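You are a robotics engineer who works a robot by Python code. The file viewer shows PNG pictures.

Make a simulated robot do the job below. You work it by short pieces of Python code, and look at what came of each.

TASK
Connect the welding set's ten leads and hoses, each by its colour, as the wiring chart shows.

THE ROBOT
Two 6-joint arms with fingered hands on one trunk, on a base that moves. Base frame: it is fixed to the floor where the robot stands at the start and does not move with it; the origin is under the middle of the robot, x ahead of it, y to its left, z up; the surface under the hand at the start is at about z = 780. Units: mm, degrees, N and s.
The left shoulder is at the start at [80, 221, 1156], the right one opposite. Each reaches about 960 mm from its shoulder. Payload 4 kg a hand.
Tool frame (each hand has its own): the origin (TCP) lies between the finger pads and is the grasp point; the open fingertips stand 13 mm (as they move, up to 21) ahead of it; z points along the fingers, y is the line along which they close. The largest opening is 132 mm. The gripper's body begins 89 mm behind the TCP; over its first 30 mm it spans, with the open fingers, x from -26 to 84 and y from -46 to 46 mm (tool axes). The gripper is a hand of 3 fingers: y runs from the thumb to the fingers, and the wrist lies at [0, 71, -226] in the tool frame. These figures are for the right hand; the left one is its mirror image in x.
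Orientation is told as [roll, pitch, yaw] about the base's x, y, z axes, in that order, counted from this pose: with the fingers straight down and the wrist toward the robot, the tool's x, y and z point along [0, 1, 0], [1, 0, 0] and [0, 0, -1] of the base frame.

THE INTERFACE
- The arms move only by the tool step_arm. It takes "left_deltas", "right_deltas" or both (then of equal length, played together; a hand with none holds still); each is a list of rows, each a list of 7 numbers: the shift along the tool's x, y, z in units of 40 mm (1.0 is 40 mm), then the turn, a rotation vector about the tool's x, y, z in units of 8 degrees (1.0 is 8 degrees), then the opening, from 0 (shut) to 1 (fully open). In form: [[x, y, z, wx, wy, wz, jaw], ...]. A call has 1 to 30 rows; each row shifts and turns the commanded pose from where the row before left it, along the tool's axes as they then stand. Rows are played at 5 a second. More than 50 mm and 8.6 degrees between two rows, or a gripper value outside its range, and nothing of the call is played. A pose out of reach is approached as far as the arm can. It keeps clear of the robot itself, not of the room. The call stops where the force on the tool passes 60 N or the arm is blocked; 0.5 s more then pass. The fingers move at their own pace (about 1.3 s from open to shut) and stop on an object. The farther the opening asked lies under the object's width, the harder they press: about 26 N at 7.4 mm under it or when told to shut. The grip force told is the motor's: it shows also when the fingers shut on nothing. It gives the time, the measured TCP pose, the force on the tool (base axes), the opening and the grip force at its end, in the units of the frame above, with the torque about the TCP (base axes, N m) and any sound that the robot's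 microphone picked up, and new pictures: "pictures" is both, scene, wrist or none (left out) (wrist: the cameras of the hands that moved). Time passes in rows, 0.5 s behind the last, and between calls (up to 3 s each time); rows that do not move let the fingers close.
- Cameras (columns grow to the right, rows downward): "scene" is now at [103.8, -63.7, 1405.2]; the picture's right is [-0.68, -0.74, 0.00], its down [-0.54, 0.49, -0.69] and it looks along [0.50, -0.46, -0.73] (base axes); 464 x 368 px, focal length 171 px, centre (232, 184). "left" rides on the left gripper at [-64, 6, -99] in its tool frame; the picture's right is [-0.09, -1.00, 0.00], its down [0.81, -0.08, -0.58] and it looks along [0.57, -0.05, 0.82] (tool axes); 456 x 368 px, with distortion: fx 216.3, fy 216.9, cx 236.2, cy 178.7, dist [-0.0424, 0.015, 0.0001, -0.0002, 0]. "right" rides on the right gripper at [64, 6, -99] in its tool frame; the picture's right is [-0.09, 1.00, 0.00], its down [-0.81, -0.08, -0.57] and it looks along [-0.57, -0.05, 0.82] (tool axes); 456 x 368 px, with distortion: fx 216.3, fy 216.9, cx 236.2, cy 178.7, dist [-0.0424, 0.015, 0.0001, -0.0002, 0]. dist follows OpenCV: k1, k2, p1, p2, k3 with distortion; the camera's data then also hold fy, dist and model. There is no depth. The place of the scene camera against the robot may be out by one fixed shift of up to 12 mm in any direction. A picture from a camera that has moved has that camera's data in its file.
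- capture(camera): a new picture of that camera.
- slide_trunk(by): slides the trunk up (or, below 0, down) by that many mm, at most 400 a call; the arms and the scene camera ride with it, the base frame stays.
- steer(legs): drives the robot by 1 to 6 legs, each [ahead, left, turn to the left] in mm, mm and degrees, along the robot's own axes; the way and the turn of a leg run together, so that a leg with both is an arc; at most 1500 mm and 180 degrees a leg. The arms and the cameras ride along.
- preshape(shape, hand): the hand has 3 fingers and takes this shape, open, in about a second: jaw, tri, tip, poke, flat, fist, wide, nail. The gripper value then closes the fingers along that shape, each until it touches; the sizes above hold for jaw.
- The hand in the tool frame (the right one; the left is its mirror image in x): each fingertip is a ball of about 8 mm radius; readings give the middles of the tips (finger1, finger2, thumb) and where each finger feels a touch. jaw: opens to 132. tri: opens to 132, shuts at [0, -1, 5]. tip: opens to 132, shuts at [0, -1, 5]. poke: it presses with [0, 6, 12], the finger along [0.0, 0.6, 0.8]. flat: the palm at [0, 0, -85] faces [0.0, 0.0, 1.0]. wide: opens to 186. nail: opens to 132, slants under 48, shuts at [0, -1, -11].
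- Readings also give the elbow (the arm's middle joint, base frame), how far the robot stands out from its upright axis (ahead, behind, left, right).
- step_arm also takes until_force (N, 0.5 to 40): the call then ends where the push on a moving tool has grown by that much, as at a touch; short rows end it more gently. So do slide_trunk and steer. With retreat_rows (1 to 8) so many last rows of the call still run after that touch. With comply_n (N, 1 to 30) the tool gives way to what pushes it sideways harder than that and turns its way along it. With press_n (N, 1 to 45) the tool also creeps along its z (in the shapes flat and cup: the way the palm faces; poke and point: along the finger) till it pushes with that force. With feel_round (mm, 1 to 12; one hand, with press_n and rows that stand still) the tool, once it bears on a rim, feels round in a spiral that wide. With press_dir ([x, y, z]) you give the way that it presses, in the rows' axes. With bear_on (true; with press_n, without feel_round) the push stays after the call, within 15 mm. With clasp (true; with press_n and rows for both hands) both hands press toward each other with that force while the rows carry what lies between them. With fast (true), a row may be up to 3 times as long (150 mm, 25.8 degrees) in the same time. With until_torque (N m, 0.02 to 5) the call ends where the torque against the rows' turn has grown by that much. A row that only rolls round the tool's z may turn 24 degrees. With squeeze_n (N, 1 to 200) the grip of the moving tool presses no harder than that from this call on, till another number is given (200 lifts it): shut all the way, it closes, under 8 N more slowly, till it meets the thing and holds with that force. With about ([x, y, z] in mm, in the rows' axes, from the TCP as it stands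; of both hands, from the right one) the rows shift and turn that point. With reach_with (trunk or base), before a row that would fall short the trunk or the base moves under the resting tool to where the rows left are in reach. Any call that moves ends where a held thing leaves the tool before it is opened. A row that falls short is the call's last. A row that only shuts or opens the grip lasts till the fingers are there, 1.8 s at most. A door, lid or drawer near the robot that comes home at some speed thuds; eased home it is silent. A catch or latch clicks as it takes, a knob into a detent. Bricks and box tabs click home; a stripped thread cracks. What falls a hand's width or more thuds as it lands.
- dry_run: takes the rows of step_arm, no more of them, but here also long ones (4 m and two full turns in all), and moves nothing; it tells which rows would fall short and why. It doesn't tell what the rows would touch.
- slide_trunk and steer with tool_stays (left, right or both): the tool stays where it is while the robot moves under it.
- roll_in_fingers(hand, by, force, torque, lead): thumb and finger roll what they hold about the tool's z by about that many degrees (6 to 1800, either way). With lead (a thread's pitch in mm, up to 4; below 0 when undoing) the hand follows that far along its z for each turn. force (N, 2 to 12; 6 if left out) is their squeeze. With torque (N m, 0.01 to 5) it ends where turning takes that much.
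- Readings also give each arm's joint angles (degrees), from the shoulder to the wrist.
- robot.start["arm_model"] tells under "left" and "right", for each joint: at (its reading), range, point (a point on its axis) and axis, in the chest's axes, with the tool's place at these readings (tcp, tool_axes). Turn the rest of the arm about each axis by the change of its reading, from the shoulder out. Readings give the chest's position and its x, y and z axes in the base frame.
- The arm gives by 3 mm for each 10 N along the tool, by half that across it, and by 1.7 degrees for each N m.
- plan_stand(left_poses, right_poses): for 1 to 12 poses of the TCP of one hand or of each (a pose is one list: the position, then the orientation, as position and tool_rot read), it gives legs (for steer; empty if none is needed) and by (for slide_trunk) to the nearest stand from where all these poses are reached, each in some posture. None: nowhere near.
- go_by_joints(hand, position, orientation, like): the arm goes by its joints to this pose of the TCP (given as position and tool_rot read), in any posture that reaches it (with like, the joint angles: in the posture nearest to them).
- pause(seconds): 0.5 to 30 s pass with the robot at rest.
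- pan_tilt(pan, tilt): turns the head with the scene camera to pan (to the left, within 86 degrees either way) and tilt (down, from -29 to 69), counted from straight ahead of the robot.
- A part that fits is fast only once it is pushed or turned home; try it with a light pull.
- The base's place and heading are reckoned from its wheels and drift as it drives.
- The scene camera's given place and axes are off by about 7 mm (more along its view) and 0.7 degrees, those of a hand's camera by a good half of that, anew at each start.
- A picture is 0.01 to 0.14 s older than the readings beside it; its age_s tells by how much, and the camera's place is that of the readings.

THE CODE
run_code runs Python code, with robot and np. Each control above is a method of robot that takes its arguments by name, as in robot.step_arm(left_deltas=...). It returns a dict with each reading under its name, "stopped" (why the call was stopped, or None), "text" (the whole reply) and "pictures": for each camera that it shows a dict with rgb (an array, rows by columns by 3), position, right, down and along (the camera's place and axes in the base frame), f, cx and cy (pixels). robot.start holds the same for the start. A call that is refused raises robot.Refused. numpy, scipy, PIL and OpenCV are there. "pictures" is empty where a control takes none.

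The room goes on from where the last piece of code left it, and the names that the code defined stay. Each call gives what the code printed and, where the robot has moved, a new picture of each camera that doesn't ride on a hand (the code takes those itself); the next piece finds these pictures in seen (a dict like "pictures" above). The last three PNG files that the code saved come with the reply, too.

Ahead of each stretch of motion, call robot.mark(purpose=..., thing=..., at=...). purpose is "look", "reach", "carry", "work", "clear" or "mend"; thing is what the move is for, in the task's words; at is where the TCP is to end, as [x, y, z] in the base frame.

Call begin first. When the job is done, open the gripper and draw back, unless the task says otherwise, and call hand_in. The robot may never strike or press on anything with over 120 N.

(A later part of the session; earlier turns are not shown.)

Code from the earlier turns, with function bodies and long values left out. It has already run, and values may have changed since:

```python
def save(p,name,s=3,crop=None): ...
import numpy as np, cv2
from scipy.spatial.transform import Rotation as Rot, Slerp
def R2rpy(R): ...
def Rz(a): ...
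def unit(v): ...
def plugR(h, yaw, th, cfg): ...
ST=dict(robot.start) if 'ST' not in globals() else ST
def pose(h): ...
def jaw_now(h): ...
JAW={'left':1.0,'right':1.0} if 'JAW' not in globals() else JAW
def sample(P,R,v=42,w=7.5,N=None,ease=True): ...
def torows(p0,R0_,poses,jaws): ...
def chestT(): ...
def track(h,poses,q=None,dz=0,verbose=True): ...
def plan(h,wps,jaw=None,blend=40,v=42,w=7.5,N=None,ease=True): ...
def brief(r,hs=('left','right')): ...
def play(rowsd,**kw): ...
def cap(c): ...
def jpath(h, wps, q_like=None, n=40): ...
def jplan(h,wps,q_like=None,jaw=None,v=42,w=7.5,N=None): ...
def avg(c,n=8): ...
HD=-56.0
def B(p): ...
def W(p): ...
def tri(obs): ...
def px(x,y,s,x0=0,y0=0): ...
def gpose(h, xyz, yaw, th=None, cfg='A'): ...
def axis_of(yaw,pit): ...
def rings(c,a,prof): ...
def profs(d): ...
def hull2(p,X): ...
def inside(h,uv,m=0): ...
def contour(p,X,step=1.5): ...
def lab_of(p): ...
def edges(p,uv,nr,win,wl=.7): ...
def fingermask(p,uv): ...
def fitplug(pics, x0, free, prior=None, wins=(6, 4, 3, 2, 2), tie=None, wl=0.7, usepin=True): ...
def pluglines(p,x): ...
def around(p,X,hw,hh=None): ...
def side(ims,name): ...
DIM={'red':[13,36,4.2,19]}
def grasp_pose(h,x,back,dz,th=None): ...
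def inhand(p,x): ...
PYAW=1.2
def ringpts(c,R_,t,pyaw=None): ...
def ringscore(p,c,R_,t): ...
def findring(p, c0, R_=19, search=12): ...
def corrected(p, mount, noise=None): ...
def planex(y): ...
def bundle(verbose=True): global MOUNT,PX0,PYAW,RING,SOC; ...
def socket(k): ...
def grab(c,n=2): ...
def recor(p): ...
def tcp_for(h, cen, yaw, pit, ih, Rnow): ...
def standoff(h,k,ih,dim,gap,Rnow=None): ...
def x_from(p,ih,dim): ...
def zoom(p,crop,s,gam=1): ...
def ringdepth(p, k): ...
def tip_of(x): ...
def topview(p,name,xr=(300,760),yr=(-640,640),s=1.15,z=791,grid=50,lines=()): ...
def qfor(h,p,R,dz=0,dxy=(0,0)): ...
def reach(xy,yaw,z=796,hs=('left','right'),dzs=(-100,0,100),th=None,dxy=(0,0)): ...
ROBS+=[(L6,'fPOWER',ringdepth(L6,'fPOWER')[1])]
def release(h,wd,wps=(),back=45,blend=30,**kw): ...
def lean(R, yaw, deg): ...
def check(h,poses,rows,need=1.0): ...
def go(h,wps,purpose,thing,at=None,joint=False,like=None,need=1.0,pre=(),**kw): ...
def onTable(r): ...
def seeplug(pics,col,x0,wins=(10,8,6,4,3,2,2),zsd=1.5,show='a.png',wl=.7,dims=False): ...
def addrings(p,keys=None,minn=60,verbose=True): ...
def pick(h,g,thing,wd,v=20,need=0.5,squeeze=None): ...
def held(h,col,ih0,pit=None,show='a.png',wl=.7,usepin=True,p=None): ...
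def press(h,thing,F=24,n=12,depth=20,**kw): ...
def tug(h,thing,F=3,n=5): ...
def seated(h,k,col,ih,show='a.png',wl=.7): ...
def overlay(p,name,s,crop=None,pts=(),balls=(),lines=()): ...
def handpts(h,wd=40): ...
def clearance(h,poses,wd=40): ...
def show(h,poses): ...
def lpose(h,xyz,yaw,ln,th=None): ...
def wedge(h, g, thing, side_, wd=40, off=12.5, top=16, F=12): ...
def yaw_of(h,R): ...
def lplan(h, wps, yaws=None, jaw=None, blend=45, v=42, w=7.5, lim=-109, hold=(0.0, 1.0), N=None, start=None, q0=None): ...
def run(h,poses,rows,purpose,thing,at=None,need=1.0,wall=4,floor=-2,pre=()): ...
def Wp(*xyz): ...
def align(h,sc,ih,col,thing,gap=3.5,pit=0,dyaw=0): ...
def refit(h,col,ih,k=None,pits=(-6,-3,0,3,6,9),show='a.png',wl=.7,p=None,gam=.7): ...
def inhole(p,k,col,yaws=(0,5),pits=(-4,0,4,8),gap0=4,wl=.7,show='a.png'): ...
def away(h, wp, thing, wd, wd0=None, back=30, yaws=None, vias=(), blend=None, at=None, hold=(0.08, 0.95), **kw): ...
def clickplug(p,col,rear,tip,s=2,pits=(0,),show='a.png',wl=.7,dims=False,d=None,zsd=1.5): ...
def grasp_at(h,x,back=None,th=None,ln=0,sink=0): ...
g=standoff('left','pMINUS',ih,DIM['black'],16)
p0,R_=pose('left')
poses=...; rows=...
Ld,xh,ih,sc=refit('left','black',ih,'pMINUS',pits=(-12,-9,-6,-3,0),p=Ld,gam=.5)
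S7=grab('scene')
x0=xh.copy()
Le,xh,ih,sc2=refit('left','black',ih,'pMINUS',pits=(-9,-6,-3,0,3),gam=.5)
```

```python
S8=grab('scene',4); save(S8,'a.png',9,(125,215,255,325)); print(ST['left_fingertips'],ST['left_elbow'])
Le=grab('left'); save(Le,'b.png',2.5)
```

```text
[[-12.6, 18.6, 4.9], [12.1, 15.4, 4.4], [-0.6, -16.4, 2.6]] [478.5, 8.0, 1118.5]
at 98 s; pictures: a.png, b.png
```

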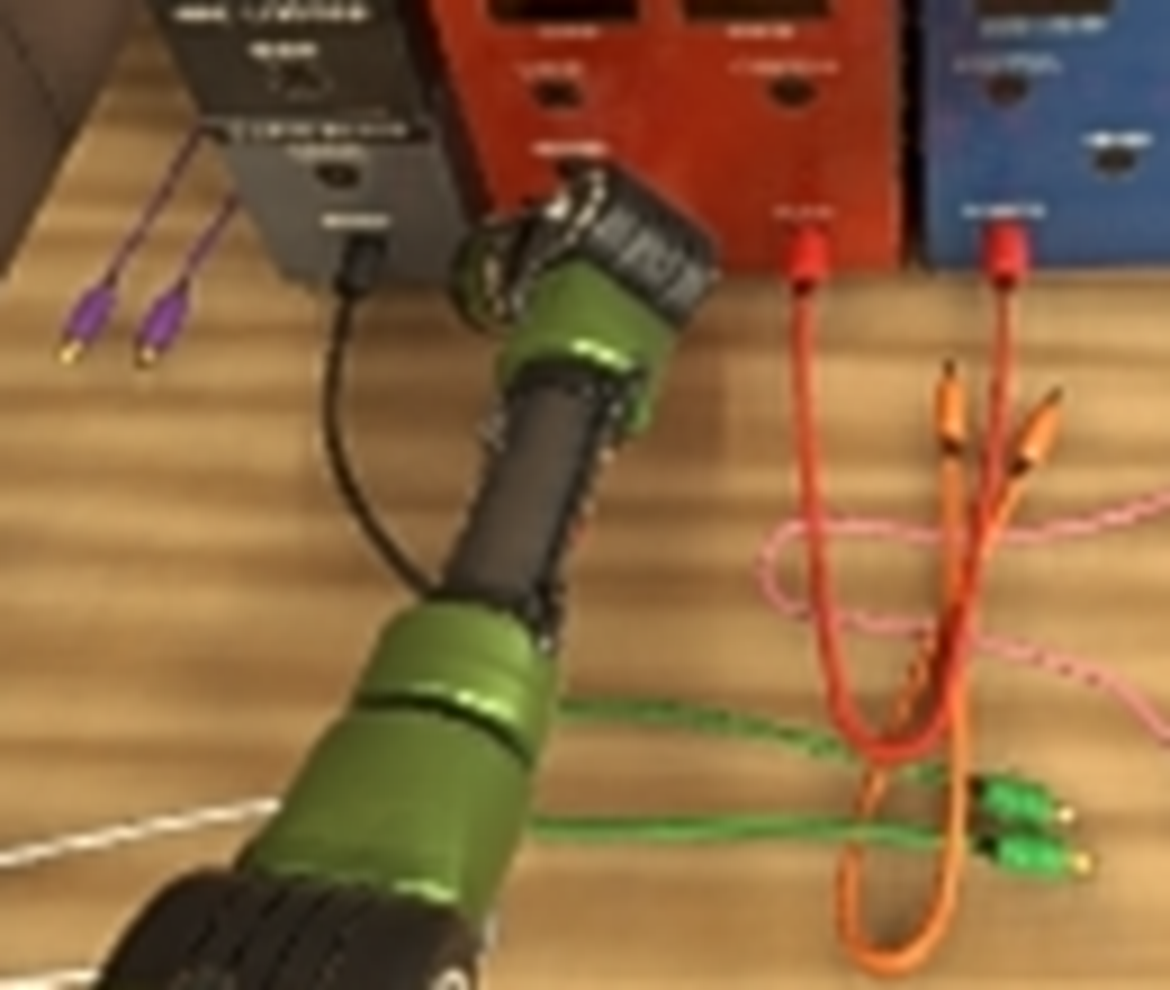

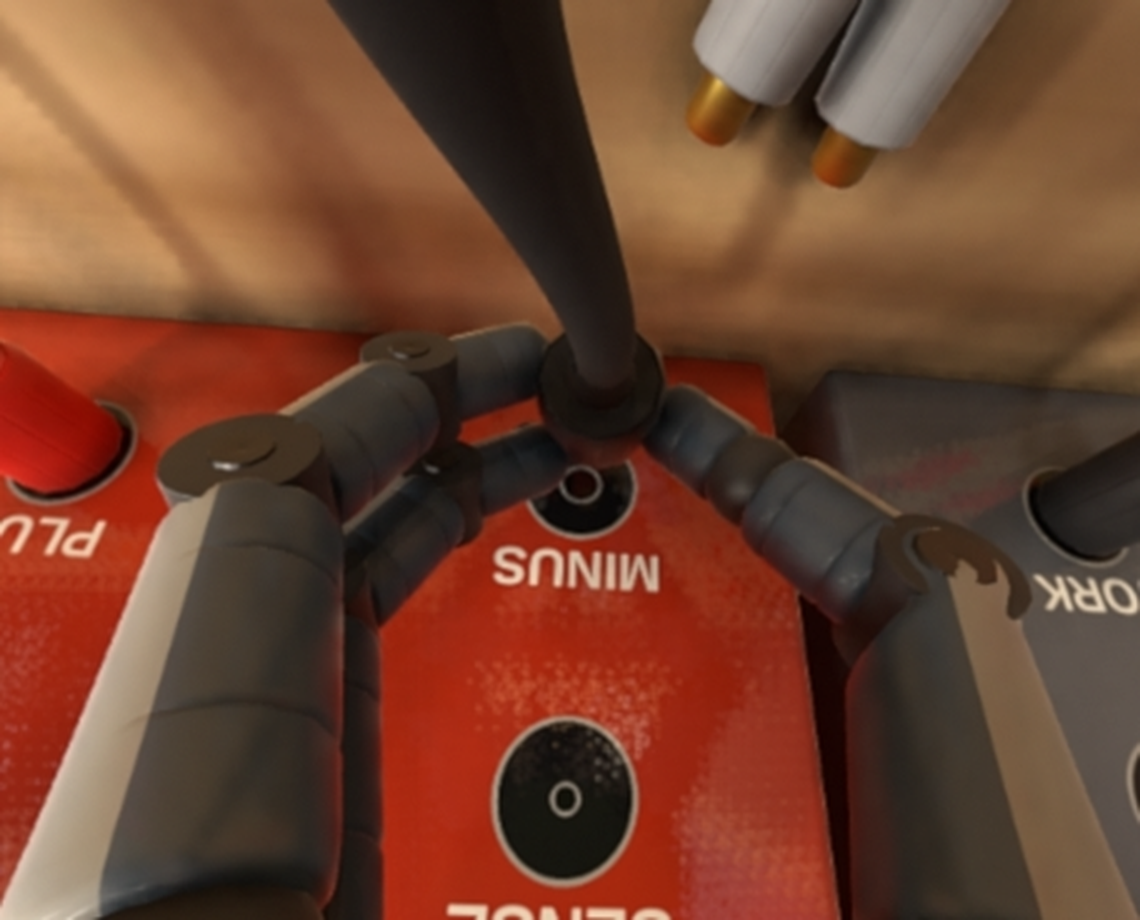

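```python
Le,xh,ih,sc=refit('left','black',ih,'pMINUS',pits=(-3,0,3),p=Le,show=None) if False else (Le,xh,ih,sc2)
for pit in (-19,-17,-15,-13):
    x0=xh.copy(); x0[4]=pit; x_,e=fitplug([Le],x0,range(4),wins=(3,2,2)); print(pit,round(e,3),tip_of(x_))
p0,R_=pose('left'); n_=axis_of(PYAW,0)
dB=(sc+[-3,0,0.3])-tip_of(xh); print(dB)
poses,rows=plan('left',[(p0+Rz(HD)@dB,R_)],v=6)
robot.mark(purpose='mend',thing='black lead, second plug (tipped in the fingers): pin to the MINUS hole',at=poses[-1][0].round().tolist())
r=play({'left':rows})
Lf,xh,ih,sc=refit('left','black',ih,'pMINUS',pits=(-4,-2,0,2,4),gam=.5)
```

```text
-19 0.32 [698.6 249.2 817.2]
-17 0.337 [698.7 249.4 817.9]
-15 0.272 [700.3 249.3 818.2]
-13 0.266 [702.  249.1 818.4]
[ 1.6 -1.7 12.3]
t 99.5 stopped: None {}
  left [753.7, -336.7, 848.9] [27.7, 0.0, -144.2] F [-1.1, 0.2, -0.2] M [-0.04, 0.06, 0.07] w 20.1 g 26.8 q [ -6.3  16.7  68.4 -46.4 -71.  -61.8]
  >> left_touch: [[-11.0, 14.1, 3.5], [6.6, 11.6, 9.6], [-1.6, -11.6, 4.7]]
  >> left joints allow a turn about the tool's z of: [70.0, -260.0]
  pitch scan [(np.float64(-19.1), 0.18, [699.0, 248.5, 829.1]), (np.float64(-17.1), 0.12, [699.3, 248.6, 829.7]), (np.float64(-15.1), 0.21, [701.3, 248.5, 829.7]), (np.float64(-13.1), 0.48, [693.1, 248.1, 840.0]), (np.float64(-11.1), 0.51, [694.8, 248.3, 840.1])]
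held [666.2 245.5 840.    5.2 -17. ] err 0.12 tip [699.4 248.6 829.7] in hand [-3.9 -0.2  8. ] [70.9 -5.7 70.3]
socket [705.8 247.6 829.6] (map [704.3 246.6 830.9] ) ring pts 34 err 0.08  socket - tip [ 6.4 -1.  -0.1]
at 99 s; pictures: scene, a.png
```

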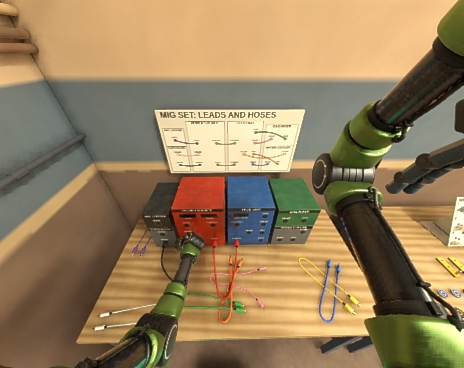

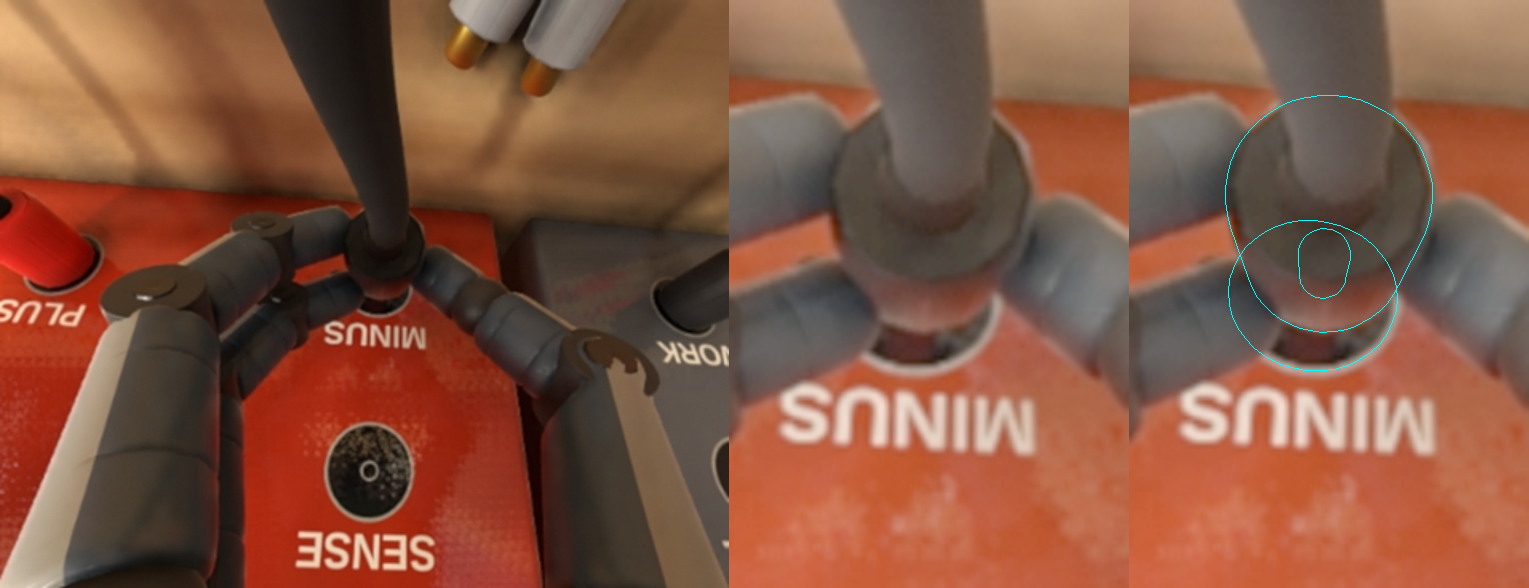

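```python
def nudge(h,steps,thing,purpose='work',jaw=None,**kw):
    p0,R_=pose(h); rows=[list(R_.T@(Rz(HD)@np.array(s,float))/40)+[0,0,0,JAW[h] if jaw is None else jaw] for s in steps]
    robot.mark(purpose=purpose,thing=thing,at=(p0+Rz(HD)@np.sum(steps,0)).round().tolist())
    r=play({h:rows},**kw); print('  went',Rz(-HD)@(pose(h)[0]-p0),'F',Rz(-HD)@np.array(r[h+'_ft_force']),'M',Rz(-HD)@np.array(r[h+'_moment'])*100); return r
r=nudge('left',[[3,-.6,.6],[2.5,0,0],[2,0,0],[2,0,-.5],[1.5,0,-.5],[0,0,0]],'black lead, second plug, into MINUS',purpose='mend',until_force=6)
Lg,xh,ih,sc=refit('left','black',ih,'pMINUS',pits=(-2,0,2,5,9),gam=.5)
```

```text
t 101.5 stopped: None {}
  left [757.7, -343.9, 847.6] [27.8, 0.2, -144.4] F [0.5, 1.7, 1.3] M [-0.03, 0.05, 0.11] w 20.5 g 25.7 q [ -6.3  18.8  65.2 -46.8 -70.2 -60.8]
  >> left_touch: [[-10.6, 13.7, 3.4], [6.5, 12.1, 9.7], [-0.6, -11.5, 5.4]]
  >> left joints allow a turn about the tool's z of: [70.0, -260.0]
  went [ 8.2 -0.7 -1.3] F [-1.1  1.4  1.3] M [-5.8  0.3 11. ]
  pitch scan [(np.float64(-18.9), 0.2, [709.4, 249.0, 828.0]), (np.float64(-16.9), 0.37, [706.1, 246.8, 832.0]), (np.float64(-14.9), 0.26, [709.9, 250.2, 831.5]), (np.float64(-11.9), 0.39, [709.2, 251.6, 834.1]), (np.float64(-7.9), 0.16, [710.6, 251.2, 835.5])]
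held [676.5 246.1 840.2   8.4  -7.6] err 0.17 tip [710.7 251.2 835.6] in hand [-1.4 -1.5  7.7] [ 80.9 -11.7  57.6]
socket [702.9 248.5 830. ] (map [704.3 246.6 830.9] ) ring pts 29 err 0.10  socket - tip [-7.9 -2.7 -5.6]
at 102 s; pictures: scene, a.png
```

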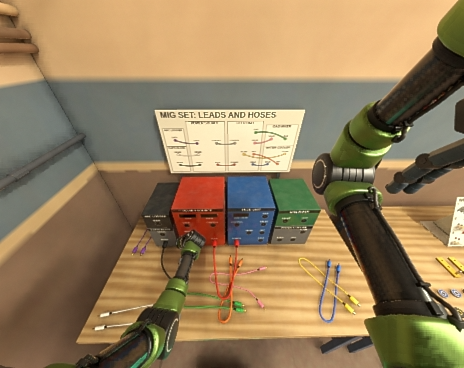

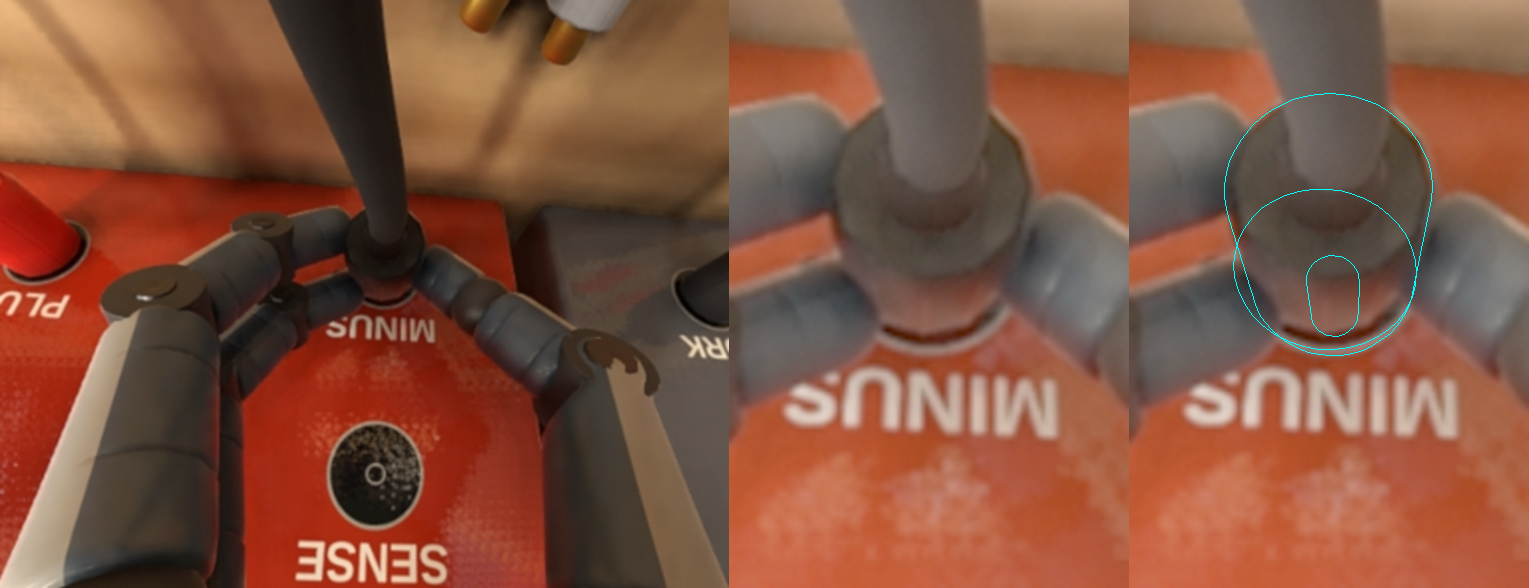

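```python
ih=(np.array([-3.5,0,8.]),unit([71,-5,70]))
r=nudge('left',[[2,.3,-1.5],[1.5,.3,-2],[1,.3,-2],[1,0,-2],[.5,0,-1.5],[0,0,0]],'black lead, second plug, into MINUS',purpose='mend',until_force=9)
print(r['left_fingertips'])
Lh=grab('left'); xi,sc_=inhole(Lh,'pMINUS','black',gap0=7,pits=(-14,-9,-4,0)); print(sc_)
```

```text
t 102.8 stopped: stopped in row 4 (left hand): the force on the tool changed by as much as was asked; the commanded pose now lies on the row's line, as far along as the tool got {}
  left [758.0, -345.2, 845.9] [27.5, 0.1, -144.3] F [-1.9, 4.1, 2.0] M [-0.06, 0.01, 0.12] w 20.6 g 25.8 q [ -6.3  19.   64.7 -46.9 -70.2 -60.7]
  >> left_touch: [[-11.3, 13.7, 2.7], [6.8, 12.3, 9.6], [-1.0, -11.2, 4.6]]
  >> left joints allow a turn about the tool's z of: [70.0, -260.0]
  >> stopped in row 4 (left hand): the force on the tool changed by as much as was asked; the commanded pose now lies on the row's line, as far along as the tool got
  went [ 1.2 -0.5 -1.7] F [-4.5  0.7  2. ] M [-4.2 -4.4 12. ]
[[-12.6, 18.6, 4.9], [12.7, 14.9, 4.1], [-0.6, -16.4, 2.6]]
  err 0.16 gap 10.1 yaw 3.9 pitch -14.0 middle off [-2.9  8.2] [-2.2  0.1  6.5]
  err 0.17 gap 10.1 yaw 3.9 pitch -14.0 middle off [-2.9  8.1] [-2.2  0.1  6.5]
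  err 0.18 gap 10.0 yaw 4.0 pitch -13.8 middle off [-2.9  8.1] [-2.1  0.1  6.6]
  err 0.19 gap 10.2 yaw 4.1 pitch -13.8 middle off [-3.   8.2] [-2.3  0.2  6.5]
  err 0.19 gap 10.0 yaw 4.0 pitch -13.9 middle off [-2.9  8.1] [-2.1  0.1  6.6]
[703.8 246.9 830.9]
at 103 s; pictures: scene, a.png
```

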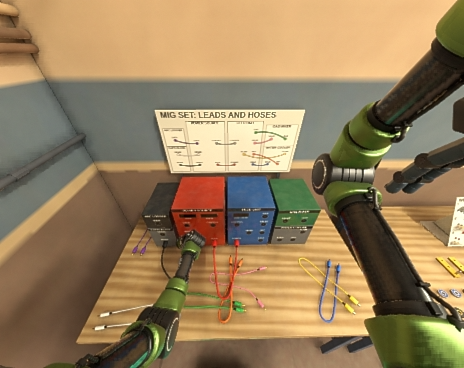

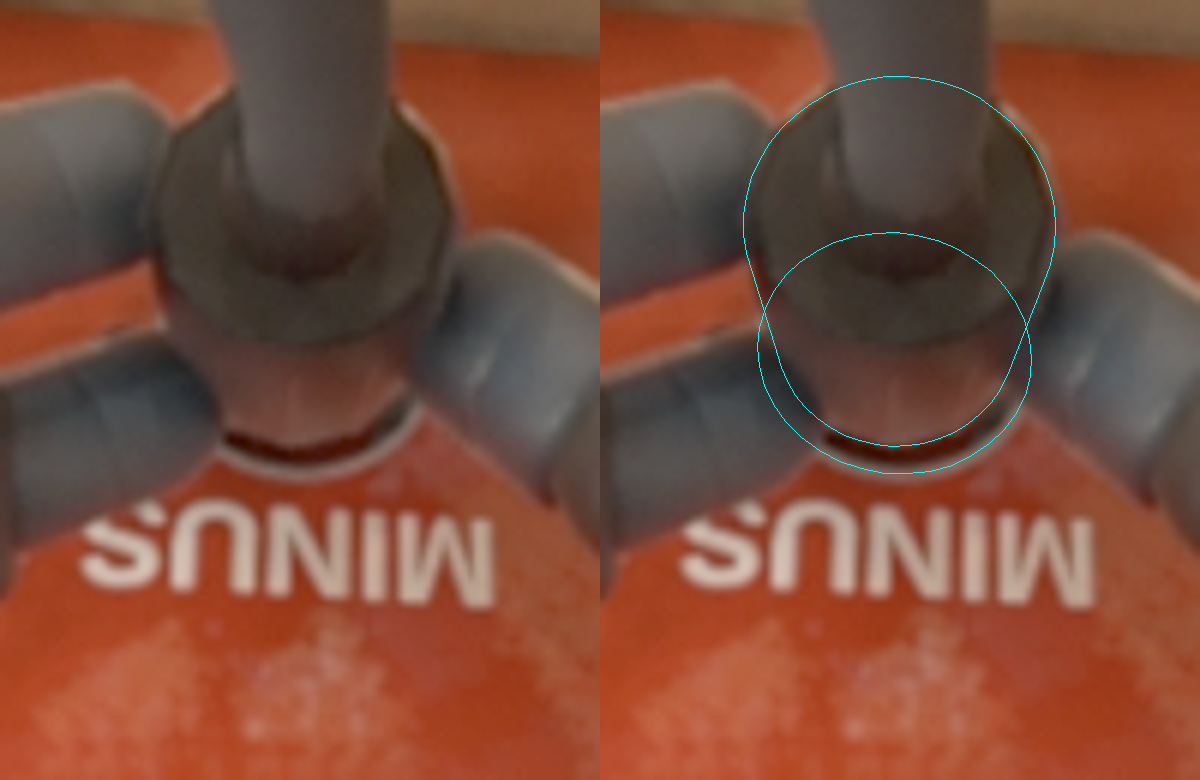

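```python
p0,R_=pose('left'); lf=np.cross([0,0,1.],n_)
cen=p0+R_@np.array([-3,0,6.]); Rn=Rot.from_rotvec(lf*9,degrees=True).as_matrix()@R_      # nose of the hand down by 9 degrees
tgt=(cen+Rz(HD)@[1.5,1.8,-9.5]-Rn@np.array([-3,0,6.]),Rn); print(R2rpy(Rz(-HD)@Rn))
poses,rows=plan('left',[tgt],N=6,ease=False)
robot.mark(purpose='mend',thing='black lead, second plug: level it in the MINUS hole',at=tgt[0].round().tolist())
r=play({'left':rows+[[0,0,0,0,0,0,0]]},squeeze_n=10,until_force=16); print(Rz(-HD)@np.array(r['left_ft_force']),r['left_fingertips'])
Li=grab('left'); xi,sc_=inhole(Li,'pMINUS','black',gap0=8,pits=(-9,-4,0,4)); print(sc_)
```

```text
[ 18.5   0.  -88.3]
t 104.6 stopped: None {}
  left [762.2, -346.8, 838.4] [18.9, 0.4, -144.7] F [-3.1, 3.7, 4.4] M [-0.08, 0.03, 0.04] w 21.2 g 10.1 q [ -5.6  25.7  55.5 -44.3 -73.7 -66.3]
  >> left_touch: [[-11.7, 13.8, 3.9], [10.3, 11.6, 6.8], [0.0, -12.1, 3.8]]
  >> left joints allow a turn about the tool's z of: [80.0, -260.0]
[-4.8 -0.5  4.4] [[-11.7, 19.0, 3.8], [12.0, 15.8, 3.8], [0.1, -18.0, 4.0]]
  err 0.17 gap 11.5 yaw 1.7 pitch -4.0 middle off [-2.   4.5] [-4.4  0.3  2.4]
  err 0.17 gap 11.5 yaw 1.7 pitch -4.1 middle off [-2.   4.5] [-4.4  0.3  2.4]
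  err 0.17 gap 11.5 yaw 1.7 pitch -4.1 middle off [-2.   4.5] [-4.4  0.3  2.4]
  err 0.17 gap 11.5 yaw 1.7 pitch -4.1 middle off [-2.   4.5] [-4.4  0.3  2.4]
  err 0.18 gap 11.5 yaw 1.8 pitch -4.2 middle off [-2.   4.5] [-4.4  0.3  2.4]
[704.4 248.3 830.2]
at 105 s; pictures: scene, a.png
```

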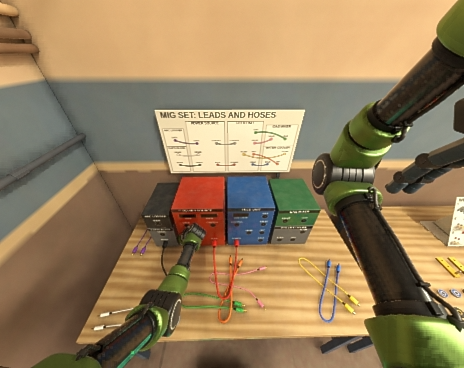

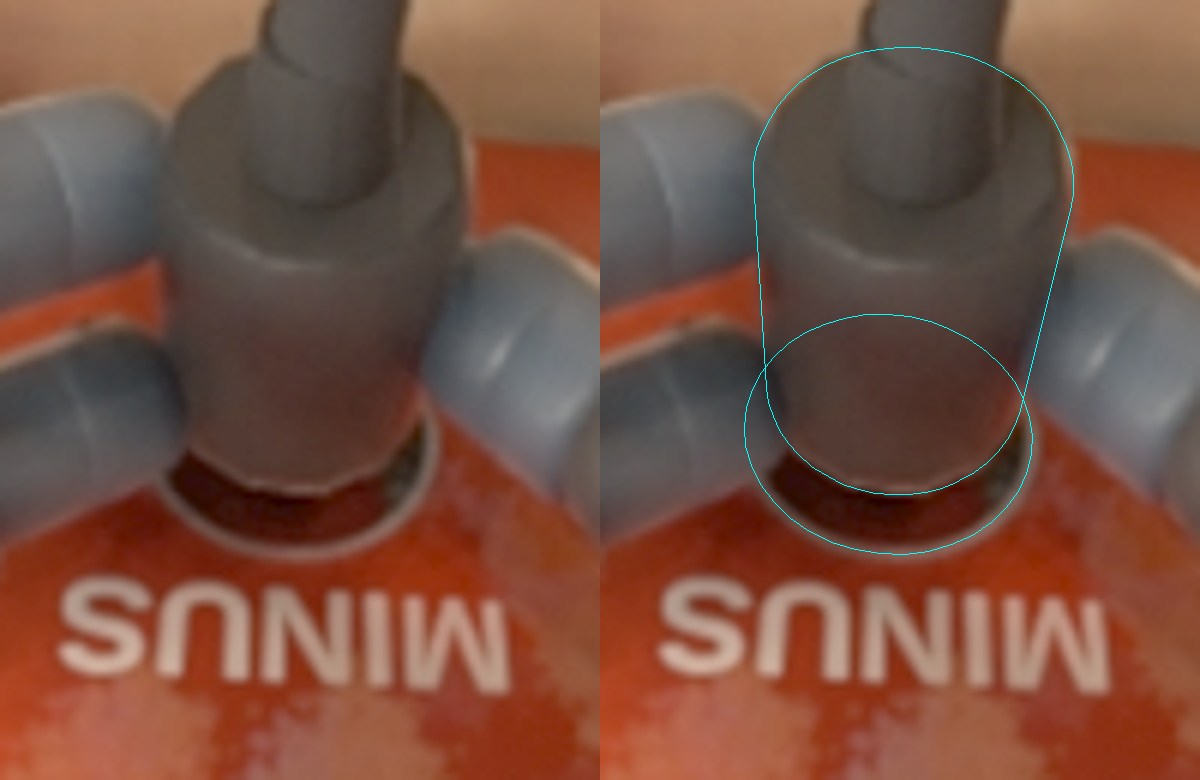

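```python
p0,R_=pose('left')
robot.mark(purpose='work',thing='black lead, second plug, pressed home in MINUS',at=(p0+12*n_).round().tolist())
r=play({'left':[list(R_.T@(Rz(HD)@[0,.4,-1.3])/40)+[0,0,0,0]]*2+[[0,0,0,0,0,0,0]]},squeeze_n=200)
r=press('left','black lead, second plug, pressed home in MINUS',F=28,n=10,depth=12)
Lj=grab('left'); xi,sc_=inhole(Lj,'pMINUS','black',gap0=2,pits=(-4,0,4)); print(sc_,r['left_fingertips'])
```

```text
t 105.3 stopped: None {}
  left [761.4, -346.0, 837.6] [19.1, 0.2, -144.9] F [-3.6, 2.4, 5.5] M [-0.13, 0.02, 0.02] w 21.1 g 25.8 q [ -5.5  25.7  55.3 -44.3 -73.2 -66.2]
  >> left_touch: [[-12.1, 13.7, 4.2], [9.7, 13.0, 5.9], [0.7, -11.3, 3.6]]
  >> left joints allow a turn about the tool's z of: [80.0, -260.0]
t 107.5 stopped: None {}
  left [768.0, -353.0, 836.4] [18.1, 0.1, -145.4] F [-18.8, 21.7, 10.7] M [-0.11, 0.11, -0.31] w 22.5 g 26.2 q [ -5.2  28.8  49.7 -44.5 -71.6 -65.8]
  >> left_mean force: [-13.65, 15.09, 8.88]
  >> left_touch: [[-11.6, 15.1, 3.5], [12.7, 15.8, 9.6], [0.5, -10.4, 3.1]]
  >> right_mean force: [0.09, -0.11, -0.16]
  >> left joints allow a turn about the tool's z of: [80.0, -50.0]
  went [ 9.5  1.6 -1.2] F [-28.5  -3.5  10.7]
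  err 0.18 gap 5.3 yaw 2.2 pitch -0.1 middle off [-1.7  2.4] [-5.8  2.2  1.3]
  err 0.18 gap 5.3 yaw 2.3 pitch -0.1 middle off [-1.7  2.4] [-5.8  2.2  1.3]
  err 0.18 gap 5.3 yaw 2.2 pitch -0.1 middle off [-1.7  2.4] [-5.8  2.2  1.3]
  err 0.18 gap 5.3 yaw 2.2 pitch -0.1 middle off [-1.7  2.4] [-5.8  2.2  1.3]
  err 0.19 gap 5.3 yaw 2.2 pitch 0.1 middle off [-1.7  2.4] [-5.8  2.2  1.3]
[704.9 247.4 830.9] [[-12.6, 19.8, 5.1], [12.2, 17.7, 3.7], [-0.5, -15.1, 2.7]]
at 108 s; pictures: scene, a.png
```

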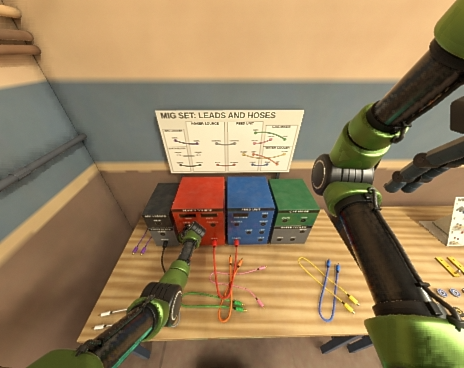

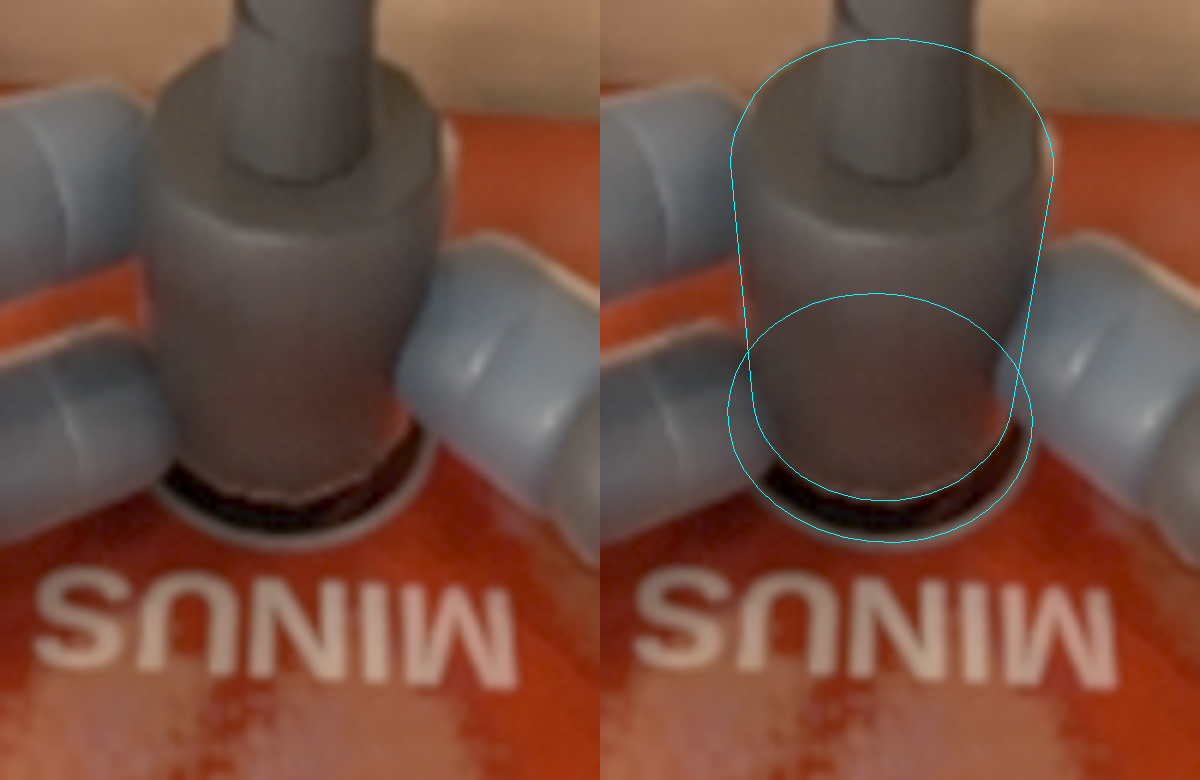

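```python
p0,R_=pose('left'); Rn=plugR('left',PYAW+HD,12,'A')
pa=p0+Rz(HD)@[-5,-.5,1.5]; pb=p0+Rz(HD)@[-17.5,-1.3,1.2]
rows=torows(p0,R_,[(pa,R_),(pa,R_),((pa+pb)/2,Slerp([0,1],Rot.from_matrix([R_,Rn]))(.5).as_matrix()),(pb,Rn),(pb,Rn)],[0,33/132,33/132,33/132,33/132])
robot.mark(purpose='mend',thing='black lead, second plug: grip it farther back',at=(p0-10*n_).round().tolist())
r=play({'left':rows}); print(B(r['left_position']))
Lk=grab('left'); xi,sc_=inhole(Lk,'pMINUS','black',gap0=5,pits=(-8,-4,0,4)); print(sc_)
```

```text
t 109.7 stopped: None {}
  left [764.9, -348.3, 838.0] [12.8, 0.3, -143.0] F [-0.1, 0.0, 0.7] M [0.01, -0.01, 0.02] w 32.4 g 0.0 q [ -5.3  31.7  46.5 -43.  -76.8 -67.4]
  >> left joints allow a turn about the tool's z of: [80.0, -40.0]
[681.8 248.1 838. ]
  err 0.27 gap 4.4 yaw 0.8 pitch 2.0 middle off [-1.6  1.8] [0.  1.2 6.2]
  err 0.27 gap 4.4 yaw 0.8 pitch 2.0 middle off [-1.6  1.8] [0.  1.2 6.2]
  err 0.28 gap 4.4 yaw 0.9 pitch 2.1 middle off [-1.6  1.8] [0.  1.2 6.2]
  err 0.28 gap 4.4 yaw 0.9 pitch 2.1 middle off [-1.6  1.8] [0.  1.2 6.2]
  err 0.28 gap 4.4 yaw 0.9 pitch 2.0 middle off [-1.6  1.8] [0.  1.2 6.2]
[704.9 248.6 830.2]
at 110 s; pictures: scene, a.png
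```

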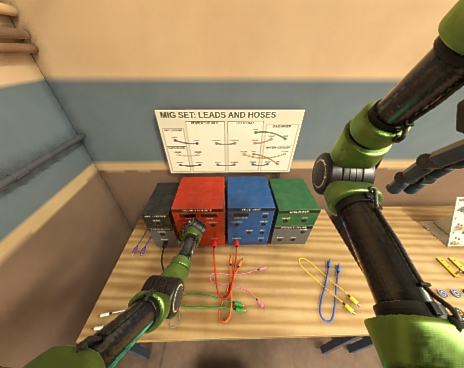

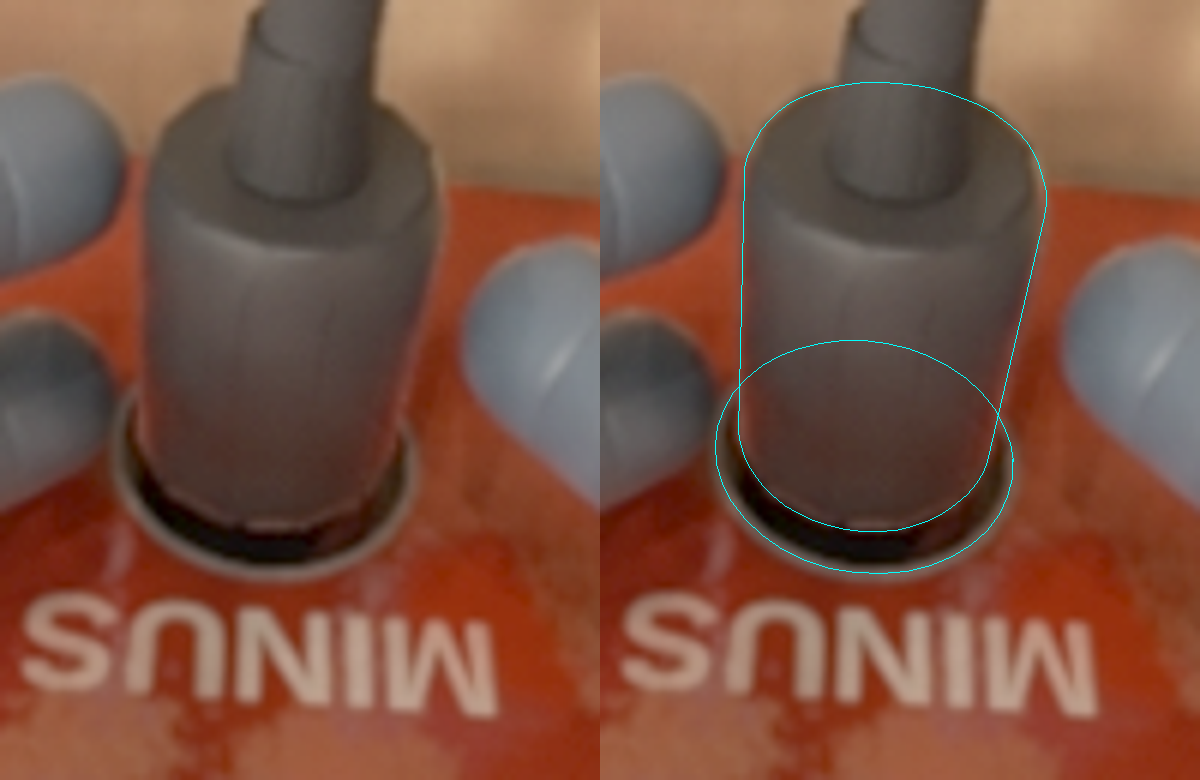

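```python
p0,R_=pose('left')
rows=[list(R_.T@(Rz(HD)@[-3.8,-.7,-2.6])/40)+[0,0,0,33/132],[0,0,0,0,0,0,33/132],[0,0,0,0,0,0,0]]
r=play({'left':rows})
r=press('left','black lead, second plug, pressed home in MINUS',F=28,n=8,depth=5)
Lk=grab('left'); xi,sc_=inhole(Lk,'pMINUS','black',gap0=1,pits=(-4,0,4)); print(sc_)
```

```text
t 112.3 stopped: None {}
  left [761.5, -347.0, 833.8] [12.7, 0.2, -143.0] F [0.2, -0.6, -1.8] M [-0.05, 0.0, -0.07] w 21.8 g 25.5 q [ -5.5  30.7  47.6 -42.9 -76.9 -67.4]
  >> left_mean force: [-0.41, -0.19, 0.04]
  >> left_touch: [[-9.5, 14.4, 2.8], [10.8, 14.4, 5.7], [-0.3, -10.7, 2.2]]
  >> right_mean force: [-0.14, 0.07, 0.04]
  >> left joints allow a turn about the tool's z of: [80.0, -40.0]
t 114.1 stopped: None {'heard': 'snap'}
  left [765.8, -351.1, 831.5] [11.9, 0.5, -143.1] F [-16.2, 23.5, 2.0] M [-0.1, 0.0, -0.09] w 22.4 g 25.9 q [ -5.3  35.1  39.4 -43.4 -74.8 -65.7]
  >> left_mean force: [-11.29, 14.03, 1.03]
  >> left_touch: [[-11.1, 12.9, 3.5], [10.9, 13.8, 4.6], [-0.6, -11.0, 1.6]]
  >> right_mean force: [-0.13, -0.08, 0.12]
  >> left joints allow a turn about the tool's z of: [80.0, -20.0]
  >> heard: snap
  went [ 5.8  1.3 -2.3] F [-28.5  -0.3   2. ]
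  err 0.31 gap 0.7 yaw 0.1 pitch 19.6 middle off [-1.3  1.9] [2.8 0.7 0.9]
  err 0.33 gap 0.7 yaw -0.0 pitch 19.5 middle off [-1.3  1.9] [2.8 0.8 0.9]
  err 0.34 gap 0.4 yaw -0.2 pitch 19.8 middle off [-1.2  1.7] [3.  0.7 1.1]
  err 0.35 gap 0.4 yaw -0.1 pitch 19.5 middle off [-1.2  1.7] [3.  0.7 1.1]
  err 0.41 gap 0.5 yaw -0.3 pitch 20.1 middle off [-1.3  1.7] [3.  0.7 1.1]
[705.5 247.9 829.3]
at 114 s; pictures: scene, a.png
```

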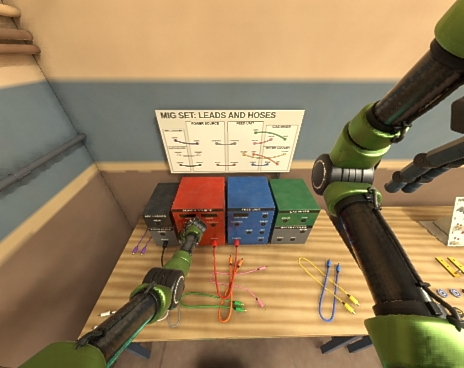

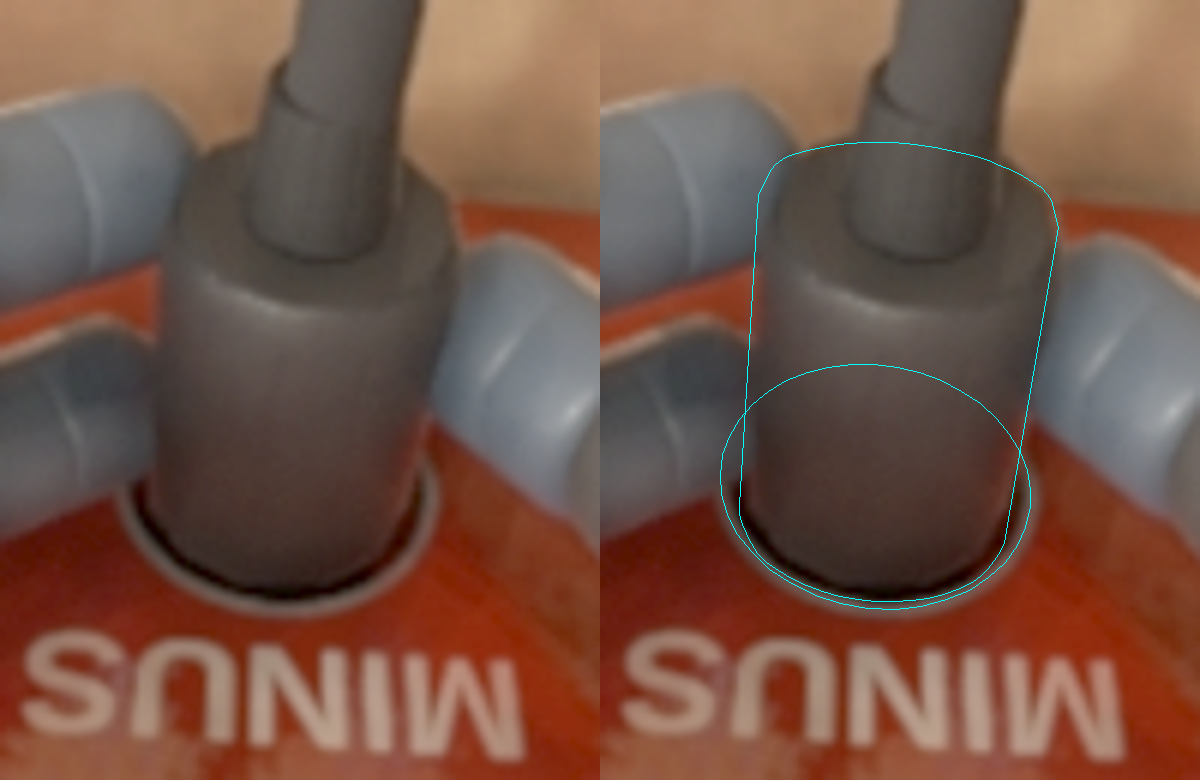

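```python
CMP=0.44
def tug(h,thing,F=5):
    nn=axis_of(PYAW,0); p0,R_=pose(h); push=-np.array(ST[h+'_ft_force'])@nn; d=CMP*(push+F)
    robot.mark(purpose='work',thing=thing+', light pull to check',at=(p0-2*nn).round().tolist())
    r=play({h:[list(-R_.T@nn*d*k/40)+[0,0,0,0] for k in (.5,.35,.15,0,0)]}); Fb=Rz(-HD)@np.array(r[h+'_ft_force'])
    print('  pull: commanded %.1f, went'%d,Rz(-HD)@(pose(h)[0]-p0),'F',Fb); return r,Fb[0]
r,Fp=tug('left','black lead, second plug')
```

```text
t 115.2 stopped: None {}
  left [763.6, -350.1, 832.6] [12.8, 0.3, -143.2] F [1.8, 0.3, -0.4] M [-0.04, 0.02, 0.0] w 22.2 g 26.0 q [ -5.4  31.9  45.5 -43.2 -76.  -66.8]
  >> left_mean force: [0.82, 1.39, -0.51]
  >> left_touch: [[-9.8, 12.9, 2.4], [11.5, 14.6, 4.5], [-0.3, -11.7, 2.2]]
  >> right_mean force: [-0.21, -0.29, 0.08]
  >> left joints allow a turn about the tool's z of: [80.0, -40.0]
  pull: commanded 14.8, went [-2.1 -1.3  1.1] F [ 0.8  1.7 -0.4]
at 115 s; pictures: scene
```

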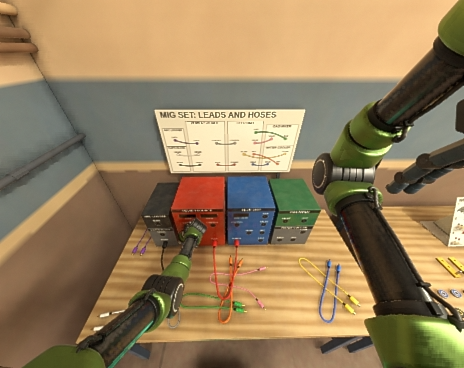

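```python
CMP=0.52
r=nudge('left',[[-2.8,0,0],[0,0,0],[0,0,0]],'black lead, second plug, light pull to check')
Fp=(Rz(-HD)@np.array(r['left_ft_force']))[0]; assert Fp>3 and not r.get('heard')
def away(h,wp,thing,wd,wd0=None,back=30,yaws=None,vias=(),blend=None,at=None,hold=(0.08,0.95),purpose='reach',**kw):
    p0,R_=pose(h); n=axis_of(PYAW,0); pc=p0-CMP*n*(np.array(ST[h+'_ft_force'])@n)     # where the arm is aimed under its load
    w1=(p0-R_[:,2]*back-n*25,None); wd0=wd0 or wd
    poses,rows=lplan(h,[w1]+list(vias)+[wp],yaws=yaws,jaw=wd/132,blend=blend or [25]+[70]*len(vias),hold=hold,start=(pc,R_),**kw)
    for rw in rows[:2]: rw[6]=wd0/132
    return run(h,poses,rows,purpose,thing,at=at,pre=[[0,0,0,0,0,0,wd0/132]],wall=-3)
wp=gpose('left',[560,400,990],0)
r=away('left',wp,'black lead, second plug',34,wd0=36,back=70,purpose='clear')
S9=grab('scene',4); topview(S9,'a.png'); save(S9,'b.png',4.5,(70,175,385,345))
```

```text
t 115.9 stopped: None {}
  left [763.4, -349.8, 833.1] [12.9, 0.2, -143.2] F [2.9, -2.4, -2.3] M [-0.07, 0.0, -0.04] w 22.2 g 25.7 q [ -5.4  31.3  46.6 -43.1 -76.2 -67. ]
  >> left_mean force: [2.87, -2.32, -1.83]
  >> left_touch: [[-9.7, 13.4, 3.5], [11.1, 13.8, 5.1], [-0.2, -11.3, 1.6]]
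  >> right_mean force: [0.31, 0.11, 0.08]
  >> left joints allow a turn about the tool's z of: [80.0, -40.0]
  went [-0.4  0.   0.5] F [ 3.6  1.1 -2.3] M [-3.9 -5.8 -4. ]
  max lean 0 clear of units 13, bench 55; left margin 25.0 end q [  14.   11.  103.  -35.  -90. -107.]
t 120.7 stopped: None {}
  left [825.3, -161.4, 990.3] [13.9, -0.3, -145.9] F [-0.8, 0.6, 0.7] M [-0.04, -0.01, 0.0] w 33.2 g 0.0 q [  14.2   11.3  103.2  -35.   -90.1 -106.9]
  >> left joints allow a turn about the tool's z of: [60.0, -40.0]
  bench [560.6 402.7 990.3] aim [560. 400. 990.] 9 rows
at 121 s; pictures: scene, a.png, b.png
```

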